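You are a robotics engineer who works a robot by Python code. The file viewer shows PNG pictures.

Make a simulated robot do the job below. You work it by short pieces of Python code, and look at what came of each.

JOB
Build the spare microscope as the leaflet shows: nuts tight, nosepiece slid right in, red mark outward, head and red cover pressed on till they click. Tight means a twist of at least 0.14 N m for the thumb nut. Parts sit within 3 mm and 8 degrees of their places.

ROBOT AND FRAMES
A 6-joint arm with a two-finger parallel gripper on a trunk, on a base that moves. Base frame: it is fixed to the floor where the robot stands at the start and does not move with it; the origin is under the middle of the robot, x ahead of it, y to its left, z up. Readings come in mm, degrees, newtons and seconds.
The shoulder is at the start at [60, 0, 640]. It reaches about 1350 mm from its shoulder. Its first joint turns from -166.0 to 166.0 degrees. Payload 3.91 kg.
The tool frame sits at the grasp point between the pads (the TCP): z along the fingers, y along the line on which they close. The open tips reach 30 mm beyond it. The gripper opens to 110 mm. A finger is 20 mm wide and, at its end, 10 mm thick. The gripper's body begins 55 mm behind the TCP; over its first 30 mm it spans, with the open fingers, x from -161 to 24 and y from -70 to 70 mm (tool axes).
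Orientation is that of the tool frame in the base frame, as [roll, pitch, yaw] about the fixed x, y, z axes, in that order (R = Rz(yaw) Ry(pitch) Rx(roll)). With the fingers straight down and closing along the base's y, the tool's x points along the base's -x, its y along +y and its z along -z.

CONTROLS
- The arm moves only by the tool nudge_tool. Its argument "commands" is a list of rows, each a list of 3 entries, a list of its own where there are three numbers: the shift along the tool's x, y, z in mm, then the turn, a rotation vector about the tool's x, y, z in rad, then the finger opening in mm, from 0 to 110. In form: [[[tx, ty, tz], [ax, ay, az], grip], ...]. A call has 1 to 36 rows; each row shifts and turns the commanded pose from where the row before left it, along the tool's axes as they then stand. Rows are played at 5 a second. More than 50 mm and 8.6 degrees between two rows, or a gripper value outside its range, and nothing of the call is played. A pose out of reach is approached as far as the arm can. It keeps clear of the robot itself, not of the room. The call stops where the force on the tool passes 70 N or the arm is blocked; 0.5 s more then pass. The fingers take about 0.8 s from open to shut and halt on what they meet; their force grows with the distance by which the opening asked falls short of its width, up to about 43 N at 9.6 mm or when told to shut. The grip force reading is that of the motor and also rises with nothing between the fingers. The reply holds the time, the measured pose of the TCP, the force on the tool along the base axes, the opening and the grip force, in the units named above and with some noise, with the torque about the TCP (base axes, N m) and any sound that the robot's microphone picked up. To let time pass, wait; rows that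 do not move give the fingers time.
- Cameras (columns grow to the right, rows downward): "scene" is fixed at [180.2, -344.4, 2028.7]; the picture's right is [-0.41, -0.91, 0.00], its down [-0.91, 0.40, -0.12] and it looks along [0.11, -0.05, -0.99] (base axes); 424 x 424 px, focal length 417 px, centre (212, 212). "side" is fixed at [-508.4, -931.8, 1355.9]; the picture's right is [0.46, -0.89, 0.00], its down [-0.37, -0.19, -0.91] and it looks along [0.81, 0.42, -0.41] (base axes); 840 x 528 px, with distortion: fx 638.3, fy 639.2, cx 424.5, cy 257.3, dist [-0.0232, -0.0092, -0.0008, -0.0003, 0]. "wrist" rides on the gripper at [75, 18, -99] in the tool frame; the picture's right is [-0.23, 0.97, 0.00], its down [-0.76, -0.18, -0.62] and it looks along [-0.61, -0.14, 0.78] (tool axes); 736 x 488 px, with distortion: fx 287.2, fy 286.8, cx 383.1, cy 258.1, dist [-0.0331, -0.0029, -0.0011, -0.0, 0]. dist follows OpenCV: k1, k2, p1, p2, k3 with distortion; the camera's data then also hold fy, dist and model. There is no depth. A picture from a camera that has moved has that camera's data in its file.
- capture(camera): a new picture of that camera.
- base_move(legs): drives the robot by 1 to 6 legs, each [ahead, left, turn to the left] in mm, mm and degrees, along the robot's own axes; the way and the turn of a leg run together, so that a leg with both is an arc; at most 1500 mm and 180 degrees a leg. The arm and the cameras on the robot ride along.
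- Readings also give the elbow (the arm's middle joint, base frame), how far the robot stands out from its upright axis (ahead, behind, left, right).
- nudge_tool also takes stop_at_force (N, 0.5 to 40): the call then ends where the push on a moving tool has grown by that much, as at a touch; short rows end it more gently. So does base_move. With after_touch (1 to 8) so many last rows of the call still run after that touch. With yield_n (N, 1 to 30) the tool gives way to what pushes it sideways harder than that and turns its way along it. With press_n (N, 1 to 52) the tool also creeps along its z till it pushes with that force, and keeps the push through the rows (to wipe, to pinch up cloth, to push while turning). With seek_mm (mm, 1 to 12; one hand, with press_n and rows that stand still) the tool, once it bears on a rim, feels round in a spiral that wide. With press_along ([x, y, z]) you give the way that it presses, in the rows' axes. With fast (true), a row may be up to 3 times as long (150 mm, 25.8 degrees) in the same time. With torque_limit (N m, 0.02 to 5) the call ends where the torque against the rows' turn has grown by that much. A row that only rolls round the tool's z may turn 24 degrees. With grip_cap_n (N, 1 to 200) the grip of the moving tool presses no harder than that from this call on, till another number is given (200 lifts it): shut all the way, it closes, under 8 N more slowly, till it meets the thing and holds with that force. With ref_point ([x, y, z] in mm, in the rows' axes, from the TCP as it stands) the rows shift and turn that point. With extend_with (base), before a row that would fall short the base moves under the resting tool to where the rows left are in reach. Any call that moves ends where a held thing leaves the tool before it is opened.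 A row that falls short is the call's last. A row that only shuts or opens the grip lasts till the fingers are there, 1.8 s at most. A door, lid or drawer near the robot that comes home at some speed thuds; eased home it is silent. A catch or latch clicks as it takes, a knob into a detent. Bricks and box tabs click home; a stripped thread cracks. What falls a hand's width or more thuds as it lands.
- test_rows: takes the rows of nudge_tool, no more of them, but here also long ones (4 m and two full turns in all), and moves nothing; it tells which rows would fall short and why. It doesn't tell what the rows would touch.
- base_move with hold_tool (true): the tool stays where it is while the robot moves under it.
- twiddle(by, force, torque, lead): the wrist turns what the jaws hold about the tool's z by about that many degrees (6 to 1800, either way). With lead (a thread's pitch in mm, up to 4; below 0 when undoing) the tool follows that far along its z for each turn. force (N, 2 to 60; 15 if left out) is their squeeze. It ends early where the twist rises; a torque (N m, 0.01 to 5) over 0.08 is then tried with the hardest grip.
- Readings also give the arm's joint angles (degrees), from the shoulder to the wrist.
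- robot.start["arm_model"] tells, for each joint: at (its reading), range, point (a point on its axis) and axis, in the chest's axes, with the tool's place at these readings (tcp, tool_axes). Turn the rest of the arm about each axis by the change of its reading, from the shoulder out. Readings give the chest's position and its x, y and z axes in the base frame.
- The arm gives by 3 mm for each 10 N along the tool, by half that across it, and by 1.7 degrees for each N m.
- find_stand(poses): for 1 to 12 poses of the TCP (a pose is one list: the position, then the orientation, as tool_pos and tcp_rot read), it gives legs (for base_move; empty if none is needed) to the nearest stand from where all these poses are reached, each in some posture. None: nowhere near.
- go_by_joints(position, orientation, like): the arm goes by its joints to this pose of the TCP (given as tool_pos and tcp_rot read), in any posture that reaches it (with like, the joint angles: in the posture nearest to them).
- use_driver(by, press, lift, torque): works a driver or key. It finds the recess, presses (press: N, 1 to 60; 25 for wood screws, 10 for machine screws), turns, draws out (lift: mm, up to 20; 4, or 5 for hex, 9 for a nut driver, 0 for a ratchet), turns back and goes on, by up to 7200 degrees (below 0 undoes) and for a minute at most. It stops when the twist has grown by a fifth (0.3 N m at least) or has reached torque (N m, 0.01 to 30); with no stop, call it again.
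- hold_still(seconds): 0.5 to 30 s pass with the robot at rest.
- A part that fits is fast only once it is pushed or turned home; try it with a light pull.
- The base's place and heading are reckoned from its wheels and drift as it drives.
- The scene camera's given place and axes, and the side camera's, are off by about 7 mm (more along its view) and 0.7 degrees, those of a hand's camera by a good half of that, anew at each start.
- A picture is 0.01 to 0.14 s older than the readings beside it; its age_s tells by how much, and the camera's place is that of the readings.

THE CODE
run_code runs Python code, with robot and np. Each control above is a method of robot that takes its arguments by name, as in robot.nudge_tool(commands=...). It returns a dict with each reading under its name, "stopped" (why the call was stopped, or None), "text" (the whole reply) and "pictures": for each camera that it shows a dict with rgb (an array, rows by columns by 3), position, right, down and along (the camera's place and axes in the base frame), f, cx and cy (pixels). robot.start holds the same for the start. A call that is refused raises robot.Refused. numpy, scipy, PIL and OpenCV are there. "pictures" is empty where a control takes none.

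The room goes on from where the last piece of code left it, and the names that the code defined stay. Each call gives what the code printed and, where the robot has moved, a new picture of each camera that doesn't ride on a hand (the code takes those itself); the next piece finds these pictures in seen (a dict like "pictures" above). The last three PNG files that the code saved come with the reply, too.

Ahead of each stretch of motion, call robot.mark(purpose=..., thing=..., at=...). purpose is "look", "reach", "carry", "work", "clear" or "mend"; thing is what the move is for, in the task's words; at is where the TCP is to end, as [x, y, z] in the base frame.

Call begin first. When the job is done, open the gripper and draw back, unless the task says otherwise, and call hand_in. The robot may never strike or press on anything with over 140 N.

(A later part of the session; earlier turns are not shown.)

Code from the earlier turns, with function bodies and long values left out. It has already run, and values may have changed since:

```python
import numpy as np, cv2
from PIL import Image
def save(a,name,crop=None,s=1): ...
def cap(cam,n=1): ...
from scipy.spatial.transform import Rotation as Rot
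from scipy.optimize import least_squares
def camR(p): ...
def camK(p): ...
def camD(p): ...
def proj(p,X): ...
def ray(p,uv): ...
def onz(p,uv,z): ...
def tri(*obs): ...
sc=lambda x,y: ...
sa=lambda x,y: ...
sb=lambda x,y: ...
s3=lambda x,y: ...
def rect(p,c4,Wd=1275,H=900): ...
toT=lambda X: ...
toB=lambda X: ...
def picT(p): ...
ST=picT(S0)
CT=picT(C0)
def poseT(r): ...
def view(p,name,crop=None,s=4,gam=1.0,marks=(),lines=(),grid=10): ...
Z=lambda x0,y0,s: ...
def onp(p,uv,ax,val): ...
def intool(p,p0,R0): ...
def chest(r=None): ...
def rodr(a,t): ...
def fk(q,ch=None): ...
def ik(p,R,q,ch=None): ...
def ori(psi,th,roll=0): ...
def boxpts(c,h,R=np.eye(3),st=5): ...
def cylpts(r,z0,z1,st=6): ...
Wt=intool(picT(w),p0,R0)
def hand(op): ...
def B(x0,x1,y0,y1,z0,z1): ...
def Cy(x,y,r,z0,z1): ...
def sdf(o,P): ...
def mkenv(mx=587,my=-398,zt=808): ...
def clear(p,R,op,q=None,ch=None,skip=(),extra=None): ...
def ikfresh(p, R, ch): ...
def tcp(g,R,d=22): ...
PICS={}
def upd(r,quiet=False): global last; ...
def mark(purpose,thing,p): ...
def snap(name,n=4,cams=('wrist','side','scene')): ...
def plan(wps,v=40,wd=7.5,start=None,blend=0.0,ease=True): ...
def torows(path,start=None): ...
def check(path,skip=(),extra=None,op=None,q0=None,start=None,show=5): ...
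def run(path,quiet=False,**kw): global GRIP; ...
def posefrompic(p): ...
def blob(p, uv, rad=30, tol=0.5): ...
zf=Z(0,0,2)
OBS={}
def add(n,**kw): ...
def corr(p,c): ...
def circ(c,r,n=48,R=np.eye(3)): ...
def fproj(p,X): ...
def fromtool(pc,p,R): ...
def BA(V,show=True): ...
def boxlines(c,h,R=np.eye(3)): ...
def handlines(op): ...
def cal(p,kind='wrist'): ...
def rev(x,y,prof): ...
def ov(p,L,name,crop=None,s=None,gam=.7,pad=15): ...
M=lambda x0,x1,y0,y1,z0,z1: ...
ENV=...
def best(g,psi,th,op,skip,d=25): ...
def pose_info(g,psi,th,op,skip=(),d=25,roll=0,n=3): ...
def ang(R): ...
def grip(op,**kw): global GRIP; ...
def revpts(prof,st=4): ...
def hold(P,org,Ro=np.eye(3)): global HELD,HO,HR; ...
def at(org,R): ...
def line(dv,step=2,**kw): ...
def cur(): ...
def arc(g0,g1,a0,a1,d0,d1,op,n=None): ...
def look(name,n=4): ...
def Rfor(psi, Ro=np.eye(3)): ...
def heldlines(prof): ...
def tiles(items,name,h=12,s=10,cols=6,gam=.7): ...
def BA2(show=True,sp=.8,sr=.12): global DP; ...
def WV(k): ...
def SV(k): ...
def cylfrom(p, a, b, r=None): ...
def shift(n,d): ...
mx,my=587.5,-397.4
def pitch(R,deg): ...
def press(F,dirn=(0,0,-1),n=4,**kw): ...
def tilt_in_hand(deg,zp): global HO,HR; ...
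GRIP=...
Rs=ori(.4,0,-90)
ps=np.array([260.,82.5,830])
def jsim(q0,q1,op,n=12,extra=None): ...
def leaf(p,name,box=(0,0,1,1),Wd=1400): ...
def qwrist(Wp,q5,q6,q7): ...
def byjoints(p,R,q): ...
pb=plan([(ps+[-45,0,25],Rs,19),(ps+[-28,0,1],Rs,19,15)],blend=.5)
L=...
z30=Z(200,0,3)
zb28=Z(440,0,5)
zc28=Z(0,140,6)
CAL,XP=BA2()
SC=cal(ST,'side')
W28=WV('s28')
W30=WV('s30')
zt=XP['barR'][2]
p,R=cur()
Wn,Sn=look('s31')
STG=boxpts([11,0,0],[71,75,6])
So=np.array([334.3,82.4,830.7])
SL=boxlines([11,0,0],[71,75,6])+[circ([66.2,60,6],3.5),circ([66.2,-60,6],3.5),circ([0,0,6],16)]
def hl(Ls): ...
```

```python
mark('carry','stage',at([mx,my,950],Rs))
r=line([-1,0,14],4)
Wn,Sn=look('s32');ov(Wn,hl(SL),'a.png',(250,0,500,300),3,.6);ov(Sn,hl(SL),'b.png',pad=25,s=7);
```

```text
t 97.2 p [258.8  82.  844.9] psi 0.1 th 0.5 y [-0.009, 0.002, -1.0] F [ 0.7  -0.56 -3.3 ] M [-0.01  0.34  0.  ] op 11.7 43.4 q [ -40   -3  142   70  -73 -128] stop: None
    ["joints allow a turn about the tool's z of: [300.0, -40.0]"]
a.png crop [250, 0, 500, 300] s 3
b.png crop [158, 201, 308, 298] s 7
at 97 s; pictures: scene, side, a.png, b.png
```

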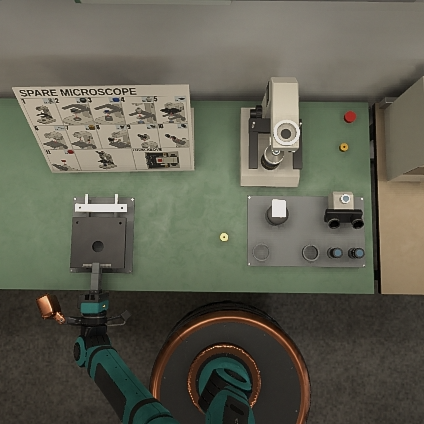

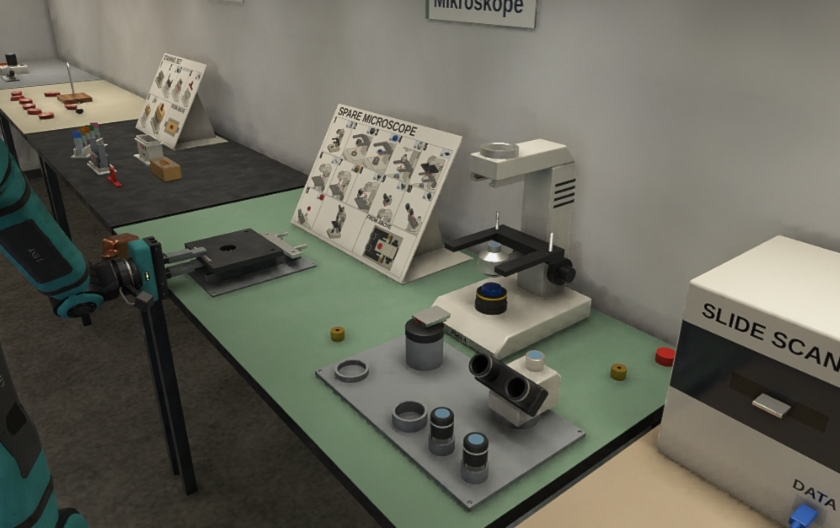

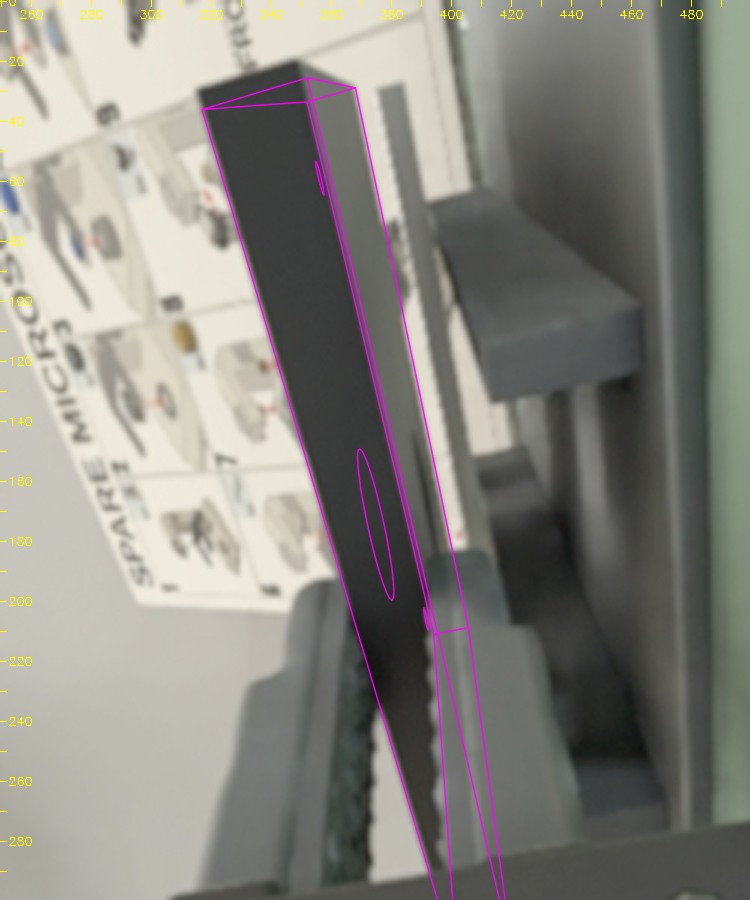

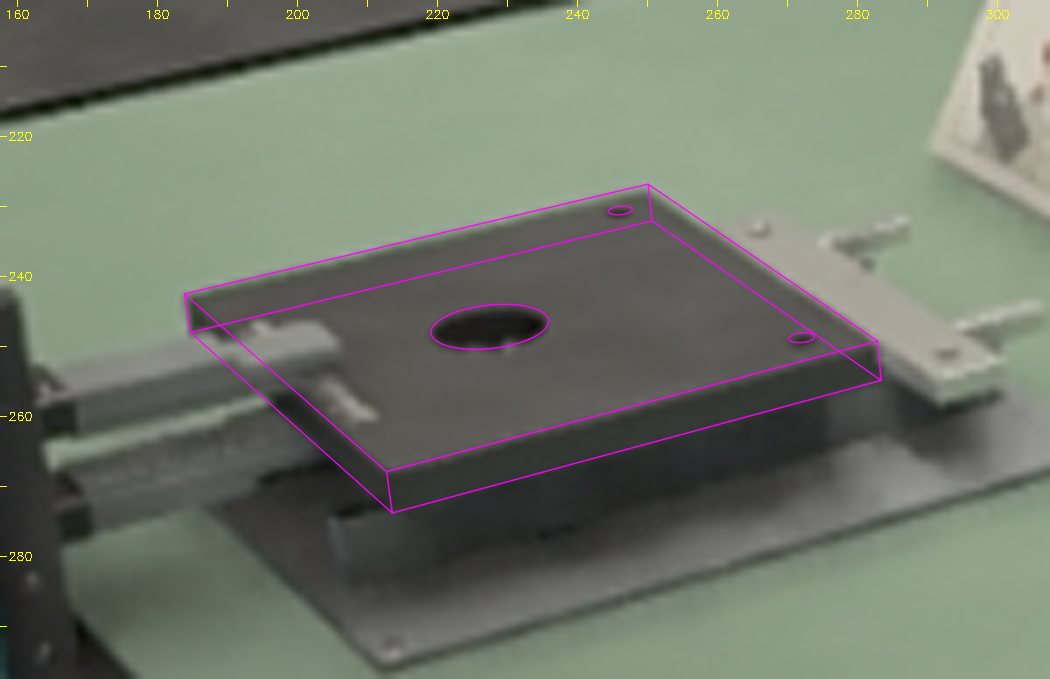

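```python
SM=(XP['studL']+XP['studR'])/2;myaw=.4;Rm=Rot.from_euler('z',myaw,degrees=True).as_matrix()
Rp=Rm@HR.T;Og=SM-Rm@[66.2,0,0];Og[2]=0;print(Og)
pa=plan([(at([365,60,915],Rp),Rp,0,18),(at([470,-200,990],Rp),Rp,0,32),(at([510,-385,998],Rp),Rp,0,28),(at(Og+[-8,0,990],Rp),Rp,0,16),(at(Og+[0,0,987.5],Rp),Rp,0,4)],blend=1.5);check(pa,extra=HELD,op=12)
r=run(pa)
Wn,Sn=look('s33');p,R=cur();print(p+R@HO,Rot.from_matrix(R@HR).as_euler('xyz',degrees=True))
SL=boxlines([11,0,0],[71,75,6])+[circ([66.2,60,6],3.5),circ([66.2,-60,6],3.5),circ([66.2,60,-6],3.5),circ([66.2,-60,-6],3.5)]
STUD=[circ(XP[k],3) for k in('studL','studR')]
ov(Wn,hl(SL)+STUD,'a.png',(290,0,470,260),4,.6);ov(Sn,hl(SL)+STUD,'b.png',pad=15,s=9,gam=.55);
```

```text
[ 587.78 -398.61    0.  ]
rows 28 qmin [ -40.  -22.  130.  -30.  -73. -135.] qmax [ 40.  -3. 142.  70. -28. -64.] end [ 39.  -9. 130. -28. -34. -66.] maxstep 10.0 
  clear [(2.2, 0, 'body', 'table'), (6.2, 27, 'held', 'studL'), (6.2, 27, 'held', 'studR'), (8.4, 27, 'held', 'column'), (16.2, 0, 'copper', 'table')]
t 103.6 p [ 510.82 -401.08  988.6 ] psi -0.1 th 0.2 y [-0.003, 0.0, -1.0] F [ 0.08 -0.18 -4.3 ] M [-0.02  0.31 -0.01] op 11.7 43.2 q [ 39  -9 130 -27 -34 -67] stop: None
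    ["joints allow a turn about the tool's z of: [240.0, -100.0]"]
[ 585.76 -400.43  988.  ] [0. 0. 0.]
a.png crop [290, 0, 470, 260] s 4
b.png crop [419, 182, 582, 267] s 9
at 104 s; pictures: scene, side, a.png, b.png
```

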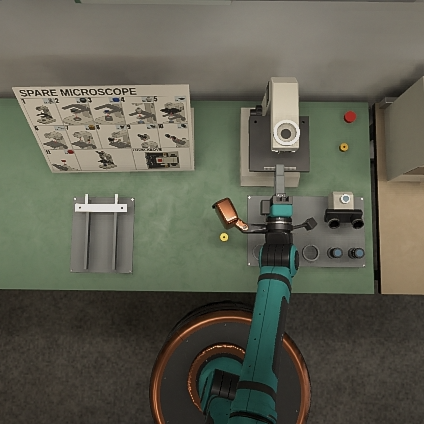

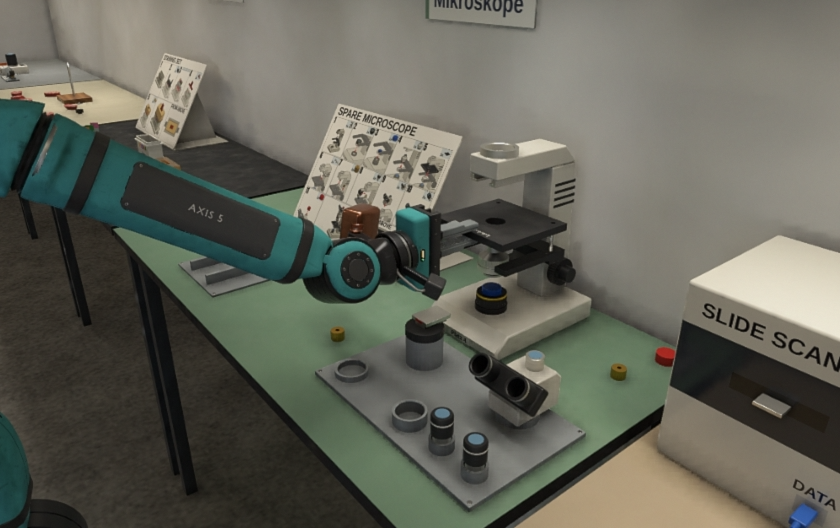

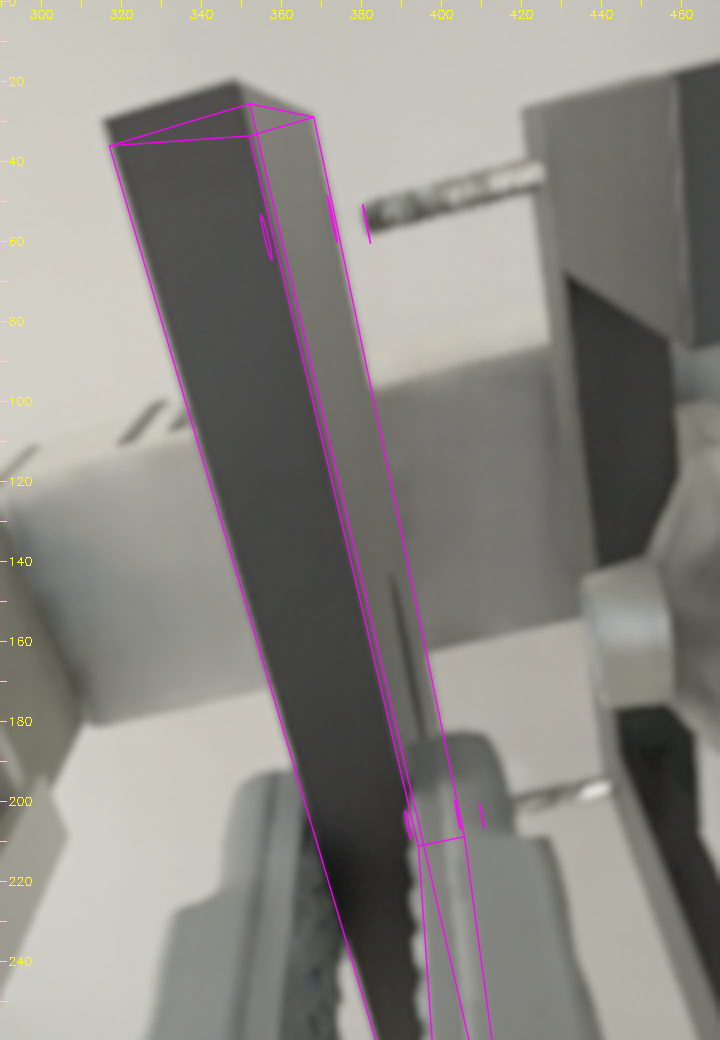

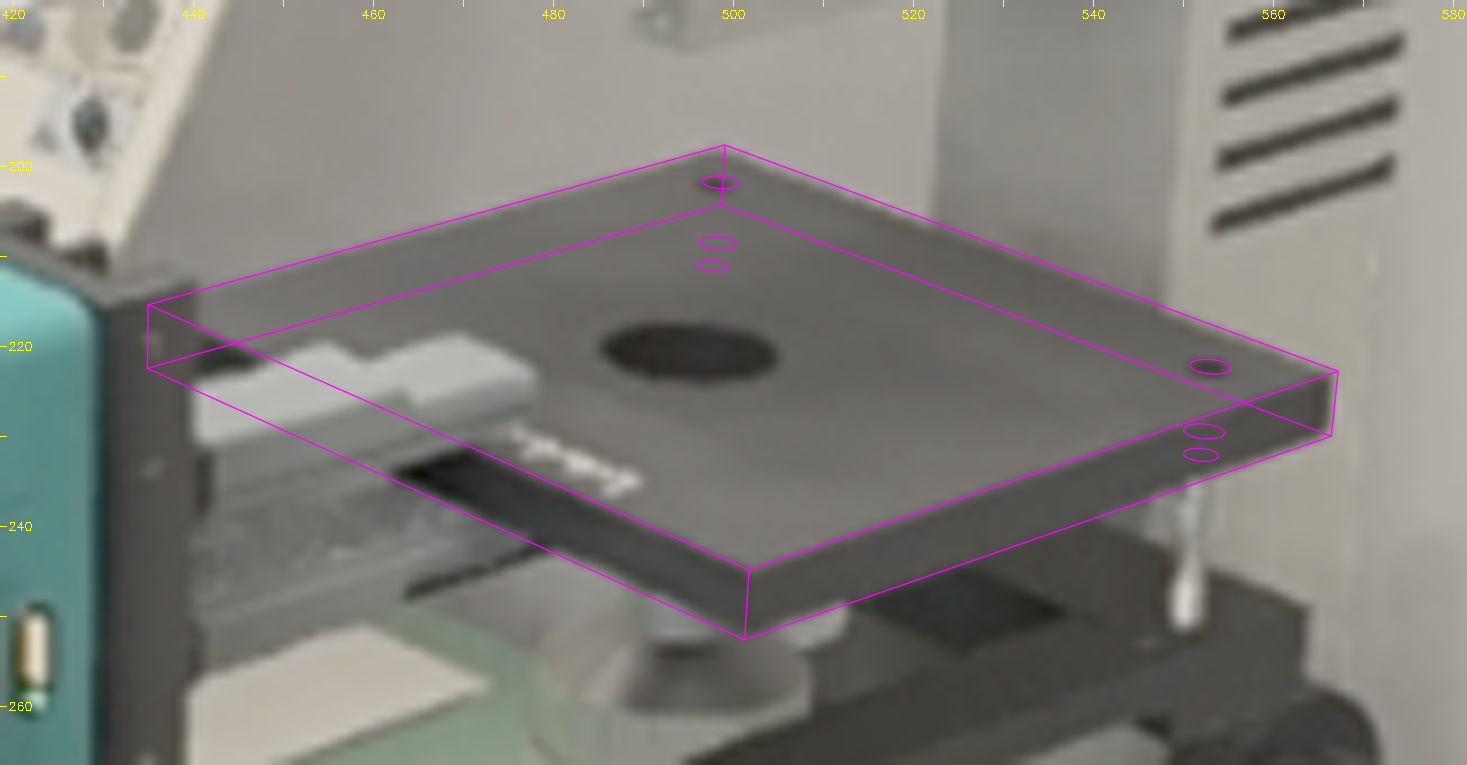

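```python
def darkc(p,uv,rx,ry,sign=1):
    g=p['rgb'].astype(float).mean(2)*sign;x0,y0=int(round(uv[0])),int(round(uv[1]));ys,xs=np.mgrid[y0-ry:y0+ry+1,x0-rx:x0+rx+1];a=g[ys,xs]
    bg=np.median(np.r_[a[0],a[-1],a[:,0],a[:,-1]]);wt=np.clip(bg-a-.12*(bg-a.min()),0,None);return np.array([(wt*xs).sum(),(wt*ys).sum()])/wt.sum()
zw=Z(290,0,4);zd=Z(419,182,9)
def vline_res(cam,a,b,uv):
    U=fproj(cam,np.linspace(a,b,40));i=min(np.argmin(np.linalg.norm(U-uv,axis=1)),38);t=U[i+1]-U[i];t/=np.linalg.norm(t);d=np.array(uv)-U[i];return t[0]*d[1]-t[1]*d[0]
so=[([66.2,-60,6],darkc(Sn,zd(1208,367),4,2)),([66.2,60,6],darkc(Sn,zd(717,183),4,1)),([0,0,6],darkc(Sn,zd(689,353),12,5))];print(so)
wo=[([-60,-75,6],zw(103,121)),([-60,-75,-6],zw(236,78)),([82,-75,-6],zw(313,114))]
st=[('studR',zw(370,217.5)),('studR',zw(540,172)),('studL',zw(520,801)),('studL',zw(600,790))]
wc=corr(Wt,CAL[:6]);p,R=cur();rv=lambda v:Rot.from_rotvec(np.radians(v)).as_matrix()
def res(x):
    hp,hR=p+x[:3],rv(x[3:6])@R;op_,oR=x[6:9],rv(x[9:12]);cam=fromtool(wc,hp,hR);S={'studL':XP['studL']+[x[12],x[13],0],'studR':XP['studR']+[x[14],x[13],0]}
    o=[(fproj(Sn,op_+oR@np.array(a,float))[0]-u)/.15 for a,u in so]+[(fproj(cam,op_+oR@np.array(a,float))[0]-u)/.7 for a,u in wo]
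    o+=[[vline_res(cam,S[k],S[k]-[0,0,33],u)/.4 for k,u in st]]+[(fproj(SC,S[k])[0]-OBS[k]['side'])/.2 for k in S]
    o+=[x[:3]/.9,x[3:6]/.2,x[12:]/.5,(hR.T@(op_-hp)-HO-[.6,0,-.2])/.9,(np.degrees(Rot.from_matrix(oR@(hR@HR).T).as_rotvec())-[0,0,.45])/.25]
    return np.concatenate(o)
s=least_squares(res,np.r_[np.zeros(6),p+R@HO,np.zeros(6)]);print(s.x,s.cost,s.fun.round(1));print(np.sqrt(np.diag(np.linalg.inv(s.jac.T@s.jac))))
x=s.x;hL,hR_=[x[6:9]+rv(x[9:12])@np.array([66.2,y,-6]) for y in(60,-60)];eL=XP['studL']+[x[12],x[13],0]-hL;eR=XP['studR']+[x[14],x[13],0]-hR_;print(eL,eR)
```

```text
[([66.2, -60, 6], array([552.71, 222.45])), ([66.2, 60, 6], array([497.95, 202.16])), ([0, 0, 6], array([495.04, 220.74]))]
[  -0.65    0.7    -0.12   -0.03    0.07    0.01  584.91 -400.9   987.92   -0.04    0.2     0.54   -0.39    0.01   -0.65] 10.238547042234568 [ 0.4 -0.3 -0.2 -0.2 -0.1  0.4 -1.4  0.2  1.5  0.2  0.  -0.1 -0.1  0.2 -1.8  1.6  0.8 -0.4  0.5 -2.2 -0.7  0.8 -0.1 -0.2  0.3  0.1 -0.8  0.  -1.3
  0.6 -0.1 -0.  -0.   0.6  0.3]
[0.54 0.42 0.45 0.16 0.16 0.14 0.42 0.35 0.26 0.15 0.18 0.15 0.34 0.27 0.36]
[ 2.69  2.26 -5.19] [ 2.05  2.04 -5.39]
at 104 s; pictures: none, as the robot has not moved
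```

```python
hold(STG,x[6:9]-x[:3],rv(x[9:12]));Cm=p+R@(HO+HR@[66.2,0,-6])
def shiftrow(dv,rot=(0,0,0),about=None):
    p,R=cur();Q=rv(rot);c=p if about is None else np.array(about);p2=c+Q@(p-c)+np.array(dv,float);return torows([(p2,Q@R,GRIP)])
r=upd(robot.nudge_tool(commands=shiftrow([2.4,2.15,-3.3],(0,-.15,-.25),Cm)+[[[0,0,0],[0,0,0],0]]))
Wn,Sn=look('s34');p,R=cur();print(p+R@HO)
ov(Wn,[],'a.png',(290,0,470,260),4,.6)
so=[(a,darkc(Sn,fproj(Sn,p+R@(HO+HR@a))[0],*sz)) for (a,u),sz in zip(so,[(4,2),(4,1),(12,5)])];print(so)
for (a,u),k in zip(so,['studR','studL']):print(k,vline_res(Sn,XP[k],XP[k]+[0,0,30],u),fproj(SC,XP[k])[0]-OBS[k]['side'])
```

```text
held origin in tool [ 0.39  0.3  74.74]
t 104.3 p [ 512.9  -395.52  984.  ] psi -0.0 th -0.4 y [0.007, 0.002, -1.0] F [-0.19  0.9  -3.6 ] M [0.02 0.29 0.02] op 11.7 42.8 q [ 39  -9 131 -26 -35 -68] stop: None
    ["joints allow a turn about the tool's z of: [240.0, -100.0]"]
[ 587.63 -395.91  984.23]
a.png crop [290, 0, 470, 260] s 4
[([66.2, -60, 6], array([551.06, 223.59])), ([66.2, 60, 6], array([496.85, 203.17])), ([0, 0, 6], array([493.73, 222.03]))]
studR -1.6770174604210175 [ 0.37 -0.53]
studL -1.340615006168274 [ 0.33 -0.13]
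at 104 s; pictures: scene, side, a.png
```

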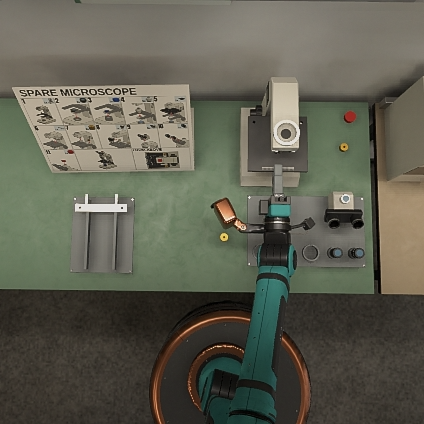

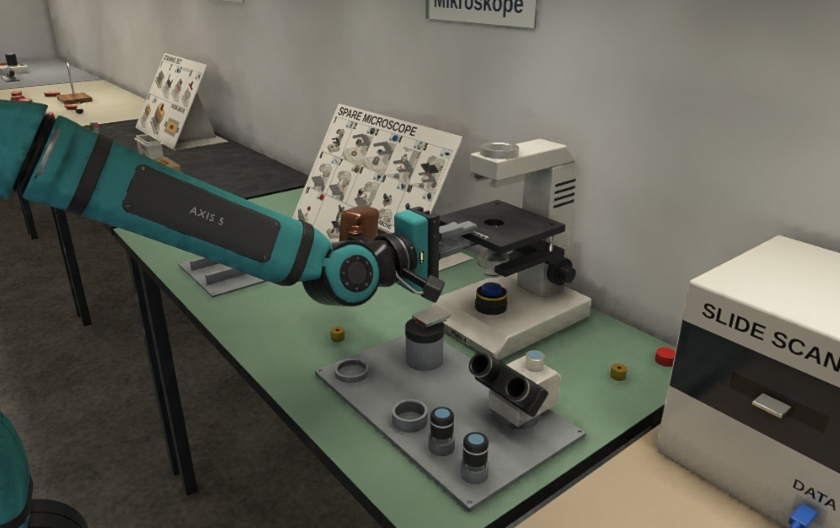

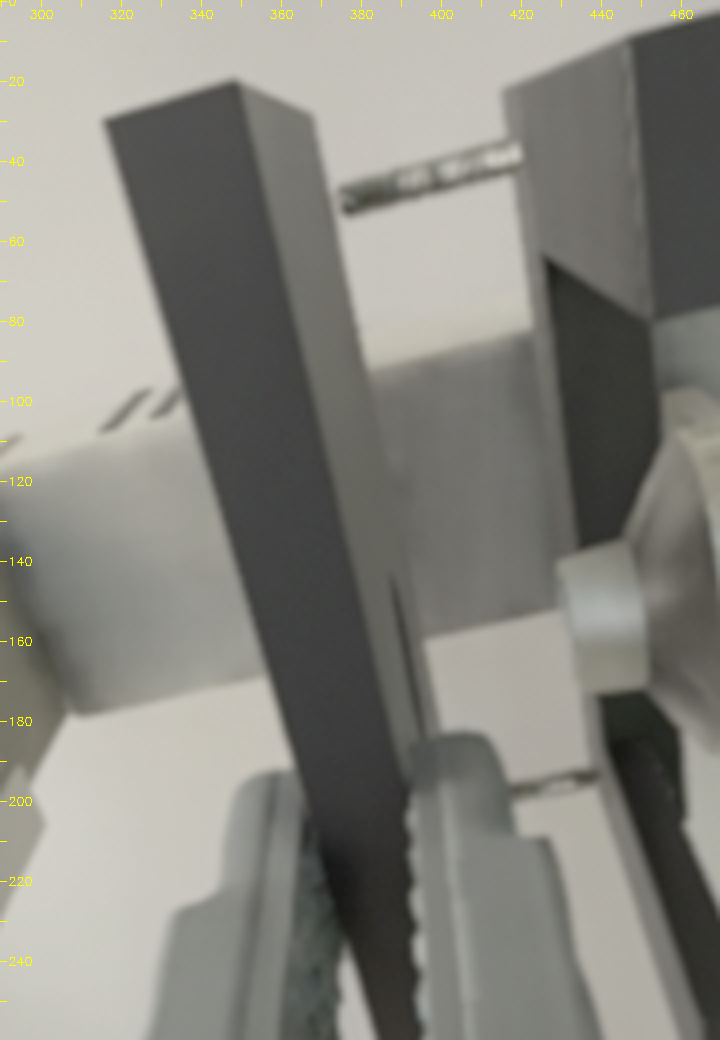

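```python
def settle(t=1.0,quiet=False): return upd(robot.hold_still(seconds=t),quiet)
settle(.8);settle(.8)
Wn,Sn=look('s35');p,R=cur();print(p+R@HO)
so=[(a,darkc(Sn,fproj(Sn,p+R@(HO+HR@a))[0],*sz)) for (a,u),sz in zip(so,[(4,2),(4,1),(12,5)])];print(so)
Image.fromarray(np.vstack([view(Wn,None,(360,25,450,65),10,.7),view(Wn,None,(360,178,450,218),10,.7)])).save('a.png')
```

```text
t 105.1 p [ 512.81 -395.56  984.2 ] psi -0.0 th -0.3 y [0.005, 0.002, -1.0] F [ 0.45  1.19 -3.5 ] M [ 0.01  0.31 -0.02] op 11.7 43.0 q [ 39  -9 131 -26 -35 -68] stop: None
    ['mean force: [0.06, 0.08, -3.77]']
t 105.9 p [ 512.81 -395.56  984.2 ] psi -0.0 th -0.4 y [0.007, 0.002, -1.0] F [ 0.67 -0.02 -3.7 ] M [-0.03  0.31  0.  ] op 11.7 43.0 q [ 39  -9 131 -26 -35 -68] stop: None
    ['mean force: [0.0, -0.06, -3.67]']
[ 587.54 -395.95  984.43]
[([66.2, -60, 6], array([550.81, 223.66])), ([66.2, 60, 6], array([496.59, 203.32])), ([0, 0, 6], array([493.67, 222.23]))]
at 106 s; pictures: scene, side, a.png
```

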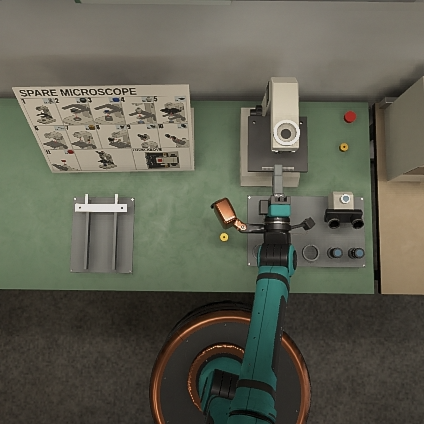

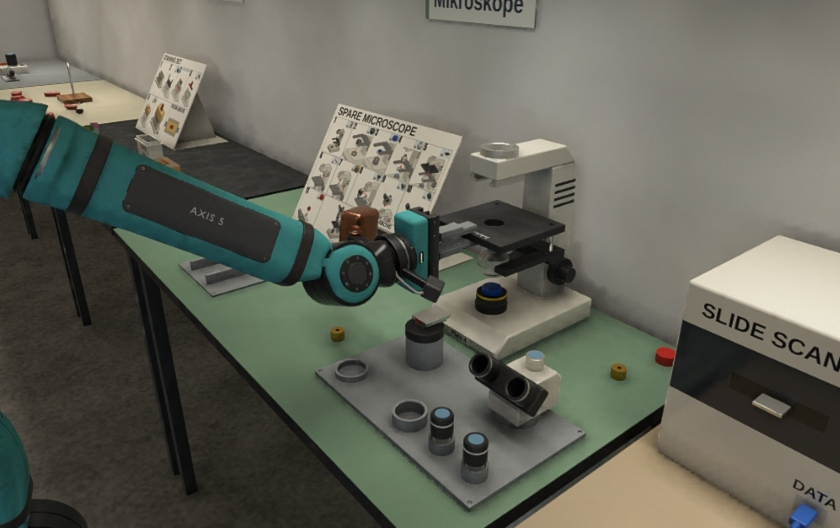

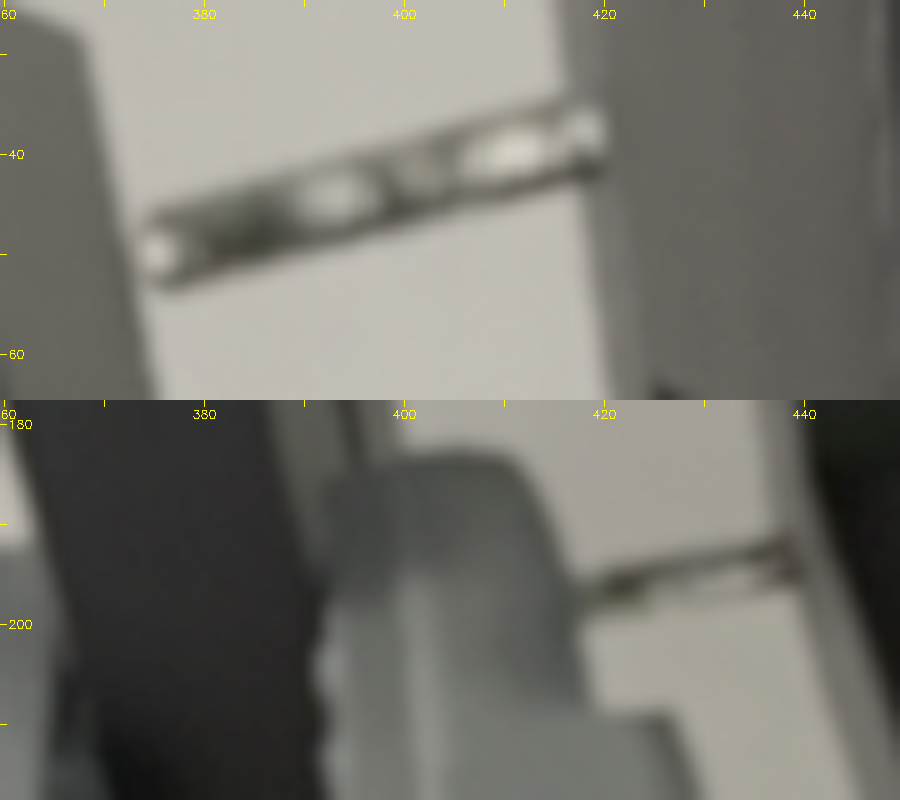

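```python
za1=Z(360,25,10);za2=Z(360,178-40,10)
st=[('studR',za1(160,252)),('studR',za1(570,140)),('studL',za2(610,592)),('studL',za2(780,566))]
def fitstage():
    global p,R
    p,R=cur();s=least_squares(res,np.r_[np.zeros(6),p+R@HO,np.zeros(6)]);x=s.x
    hL,hR_=[x[6:9]+rv(x[9:12])@np.array([66.2,y,-6]) for y in(60,-60)];eL=XP['studL']+[x[12],x[13],0]-hL;eR=XP['studR']+[x[14],x[13],0]-hR_;print(x,s.cost,eL,eR);return eL,eR
HOs,HRs=HO.copy(),HR.copy();HO=HO-[.6,0,-.2];HR=R.T@rv([0,0,-.45])@R@HR
eL,eR=fitstage();HO,HR=HOs,HRs
dv=(eL+eR)/2;dv[2]=-.5
r=line(dv,.5)
Wn,Sn=look('s36');p,R=cur();print(p+R@HO)
so=[(a,darkc(Sn,fproj(Sn,p+R@(HO+HR@a))[0],*sz)) for (a,u),sz in zip(so,[(4,2),(4,1),(12,5)])];print(so)
for (a,u),k in zip(so,['studR','studL']):print(k,vline_res(Sn,XP[k],XP[k]+[0,0,30],u))
U=[fproj(Wn,l) for l in hl([np.array([[66.2,y,-6],[66.2,y,-40.]]) for y in(60,-60)])]
Image.fromarray(np.vstack([view(Wn,None,(360,25,450,65),10,.7,lines=U),view(Wn,None,(360,178,450,218),10,.7,lines=U)])).save('a.png')
```

```text
[  -1.58   -0.8    -0.23   -0.04    0.13   -0.14  585.87 -396.91  983.99    0.01   -0.24    0.54   -0.16    0.27   -0.54] 12.420306282996327 [ 1.91 -1.49 -1.82] [ 1.16 -1.71 -1.92]
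t 107.2 p [ 514.08 -398.83  985.2 ] psi -0.0 th -0.4 y [0.007, 0.002, -1.0] F [-0.26  0.1  -3.9 ] M [-0.02  0.32  0.03] op 11.7 43.2 q [ 39  -9 130 -26 -35 -68] stop: None
    ["joints allow a turn about the tool's z of: [240.0, -100.0]"]
[ 588.81 -399.21  985.43]
[([66.2, -60, 6], array([552.61, 222.94])), ([66.2, 60, 6], array([498.3 , 202.48])), ([0, 0, 6], array([495.17, 221.35]))]
studR -0.19539628578663776
studL 0.07254134704599735
at 107 s; pictures: scene, side, a.png
```

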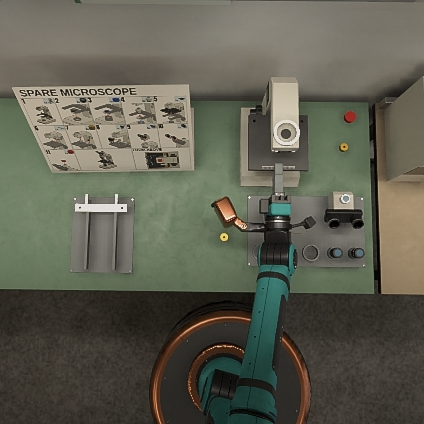

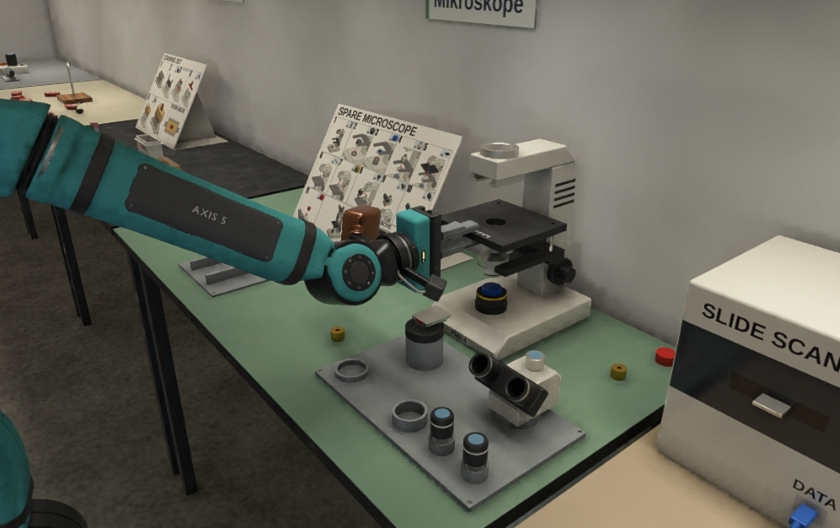

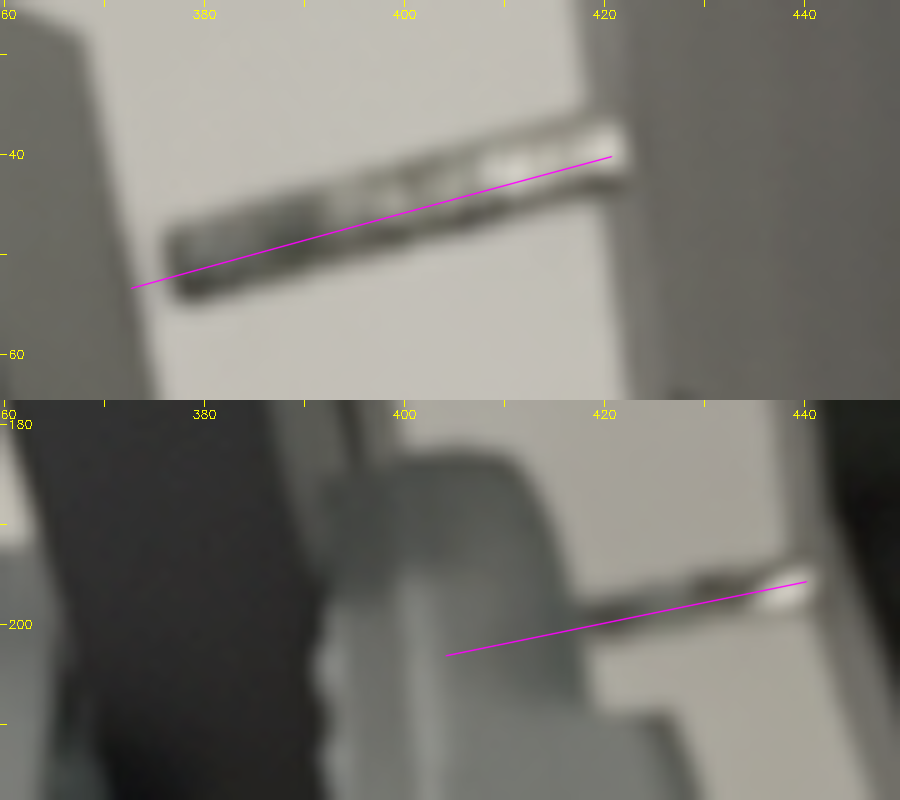

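```python
r=press(3,n=10);p,R=cur();print(p+R@HO)
Wn,Sn=look('s37');ov(Wn,hl([np.array([[66.2,y,-6],[66.2,y,-40.]]) for y in(60,-60)]),'a.png',(290,0,470,260),4,.6);
```

```text
t 109.5 p [ 514.86 -399.35  978.  ] psi -0.0 th -0.4 y [0.007, 0.002, -1.0] F [-4.73  0.48 -3.2 ] M [-0.13  0.16 -0.3 ] op 11.7 43.2 q [ 39  -8 131 -25 -36 -69] stop: None
    ['mean force: [-0.16, -0.01, -3.65]', "joints allow a turn about the tool's z of: [240.0, -100.0]"]
[ 589.6  -399.73  978.23]
a.png crop [290, 0, 470, 260] s 4
at 110 s; pictures: scene, side, a.png
```

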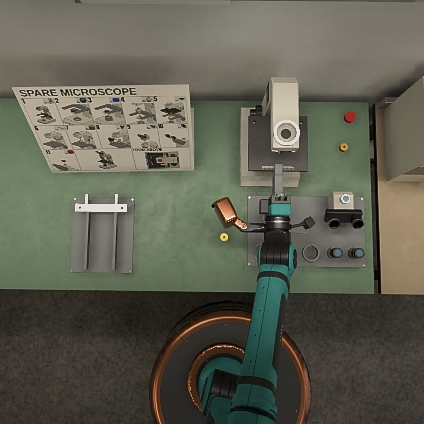

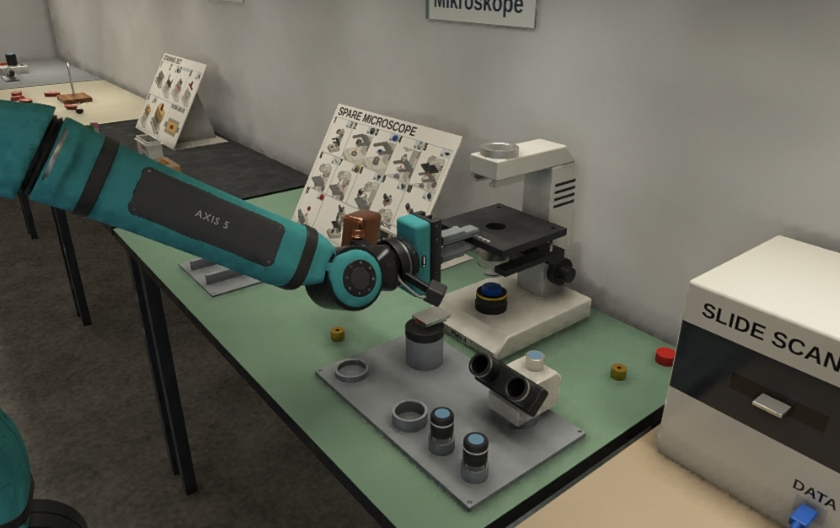

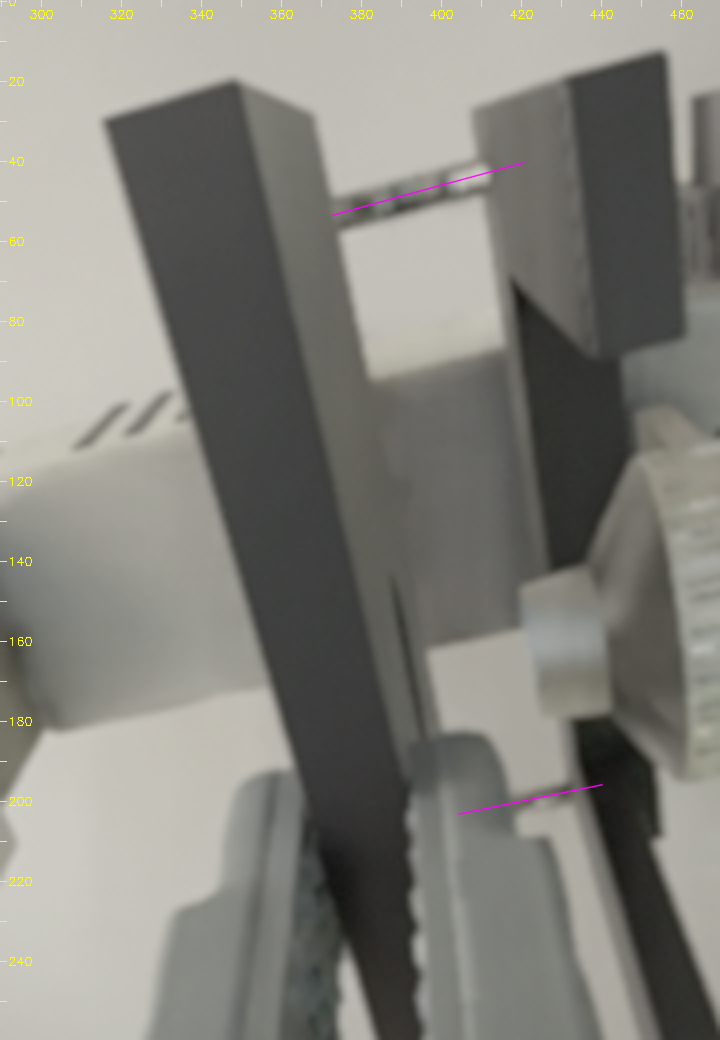

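```python
p,R=cur();Cm=p+R@(HO+HR@[66.2,0,0])
rows=shiftrow([-.7,.1,-2],(0,.2,-.15),Cm)+[[(R.T@[0,0,-2.5]).tolist(),[0,0,0],0]]*9+[[(R.T@[0,0,-1.2]).tolist(),[0,0,0],0]]*6
r=upd(robot.nudge_tool(commands=rows,stop_at_force=8));p,R=cur();print(p+R@HO)
Wn,Sn=look('s38');ov(Wn,[],'a.png',(290,0,470,260),3,.6);ov(Sn,[],'b.png',(420,190,590,290),7,.6);
```

```text
t 113.2 p [ 513.27 -398.98  951.8 ] psi 0.0 th -0.4 y [0.007, -0.0, -1.0] F [-0.56  0.74 -0.1 ] M [-0.01  0.23 -0.02] op 11.7 43.0 q [ 39  -7 133 -24 -39 -71] stop: stopped in row 16: the force on the tool changed by as much as was asked; the commanded pose now lies on the row's line, as far along as the tool got
    ["joints allow a turn about the tool's z of: [240.0, -100.0]", "stopped in row 16: the force on the tool changed by as much as was asked; the commanded pose now lies on the row's line, as far along as the tool got"]
[ 588.   -399.36  952.03]
a.png crop [290, 0, 470, 260] s 3
b.png crop [420, 190, 590, 290] s 7
at 113 s; pictures: scene, side, a.png, b.png
```

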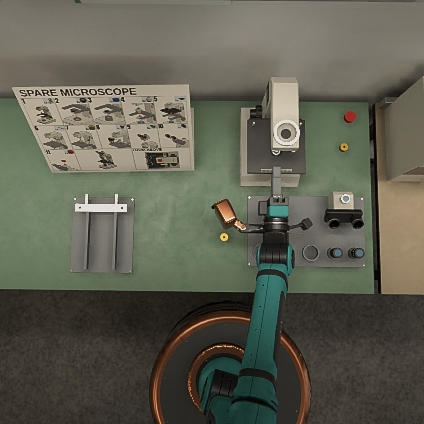

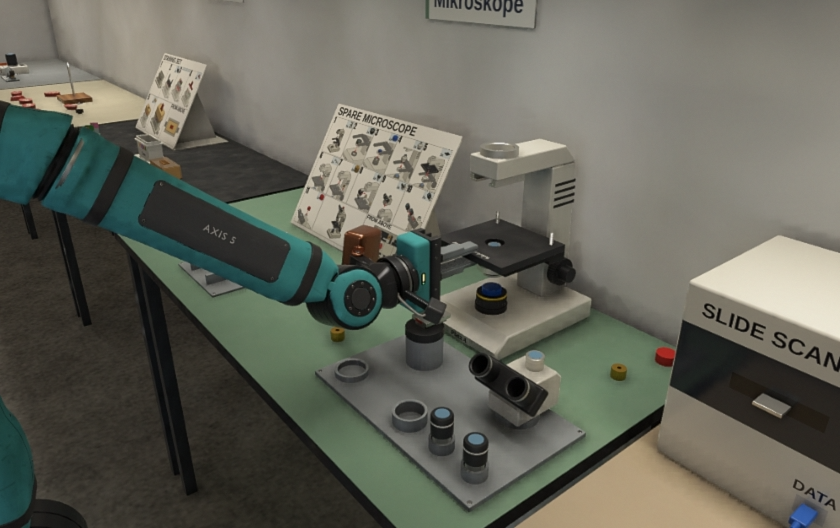

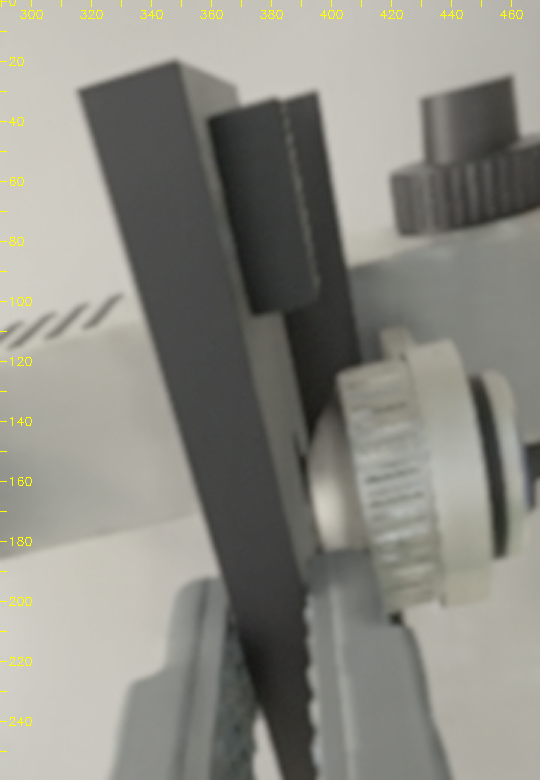

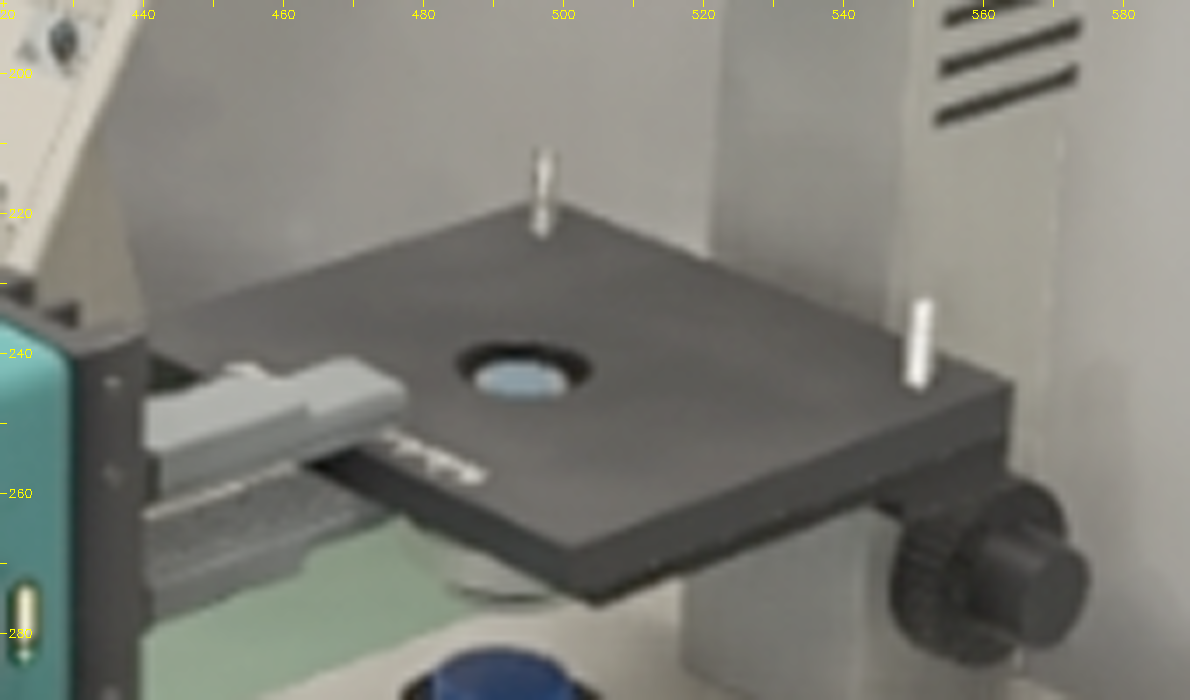

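```python
p,R=cur();GRIP=24;pa=plan([(p+[-24,0,-1],R,24,12),(p+[-60,15,25],R,28,30)]);check(pa)
mark('clear','stage',pa[-1][0]);r=run([(p+[0,0,-1],R,24)]+pa)
ENV['stageS']=B(528,670,my-75.5,my+74.5,944.5,956.5)
Wn,Sn=look('s39');view(Wn,'a.png',(150,0,560,300),3,.7)
for th in(38,45,52):
    pose_info((444.3,27,835),90,th,32,[],26,n=4);pose_info((653.7,-342,989),-90,th,22,[],26,n=4);pose_info((653.7,-342,966.5),-90,th,32,[],26,n=4)
```

```text
rows 5 qmin [ 39. -15. 133. -26. -39. -71.] qmax [ 40.  -7. 136. -24. -35. -68.] end [ 39. -15. 136. -26. -35. -68.] maxstep 3.0 
  clear [(11.1, 1, 'body', 'noseT'), (22.8, 0, 'fing', 'condS'), (24.0, 1, 'body', 'nose'), (24.1, 0, 'fing', 'cring'), (29.3, 0, 'fing', 'condSC')]
t 114.9 p [ 451.13 -383.44  976.4 ] psi -0.0 th -0.1 y [0.002, 0.002, -1.0] F [ 0.08 -0.18  0.2 ] M [0.01 0.   0.02] op 27.9 0.0 q [ 39 -15 136 -26 -34 -68] stop: None
    ["joints allow a turn about the tool's z of: [240.0, -100.0]"]
90 38 [[12, 5, 117, 61, 62, -110], [12, 5, 117, -119, -62, 70]] [(2.7, 'fing', 'bar'), (6.2, 'fing', 'clips'), (11.1, 'fing', 'rail1'), (20.7, 'fing', 'stray')]
-90 38 [[15, 19, 81, -51, 91, 104], [15, 19, 81, 129, -91, -76]] [(-2.9, 'cam', 'leaflet'), (8.2, 'fing', 'studL'), (12.2, 'cambr', 'leaflet'), (16.6, 'fing', 'column')]
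-90 38 [[15, 20, 83, -51, 89, 105], [15, 20, 83, 129, -89, -75]] [(-2.5, 'cam', 'leaflet'), (-0.3, 'fing', 'stageS'), (0.9, 'cambr', 'leaflet'), (12.3, 'fing', 'studL')]
90 45 [[10, 4, 115, 53, 60, -103], [10, 4, 115, -127, -60, 77]] [(2.7, 'fing', 'bar'), (6.1, 'fing', 'clips'), (11.3, 'fing', 'rail1'), (21.1, 'fing', 'stray')]
-90 45 [[17, 19, 79, -44, 90, 101], [17, 19, 79, 136, -90, -79]] [(1.5, 'cam', 'leaflet'), (8.2, 'fing', 'studL'), (16.0, 'fing', 'column'), (22.6, 'fing', 'stageS')]
-90 45 [[17, 19, 81, -44, 88, 103], [17, 19, 81, 136, -88, -77]] [(-1.9, 'cam', 'leaflet'), (0.1, 'fing', 'stageS'), (11.5, 'cambr', 'leaflet'), (12.3, 'fing', 'studL')]
90 52 [[8, 4, 113, 44, 59, -96], [8, 4, 113, -136, -59, 84]] [(2.7, 'fing', 'bar'), (5.5, 'fing', 'clips'), (11.1, 'fing', 'rail1'), (21.7, 'fing', 'stray')]
-90 52 [[18, 19, 78, -38, 89, 99], [18, 19, 78, 142, -89, -81]] [(8.5, 'fing', 'studL'), (12.6, 'cam', 'leaflet'), (15.6, 'fing', 'column'), (23.2, 'fing', 'stageS')]
-90 52 [[18, 19, 80, -38, 87, 100], [18, 19, 80, 142, -87, -80]] [(0.7, 'fing', 'stageS'), (4.8, 'cam', 'leaflet'), (9.5, 'copper', 'topring'), (11.4, 'copper', 'over')]
at 115 s; pictures: scene, side, a.png
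```

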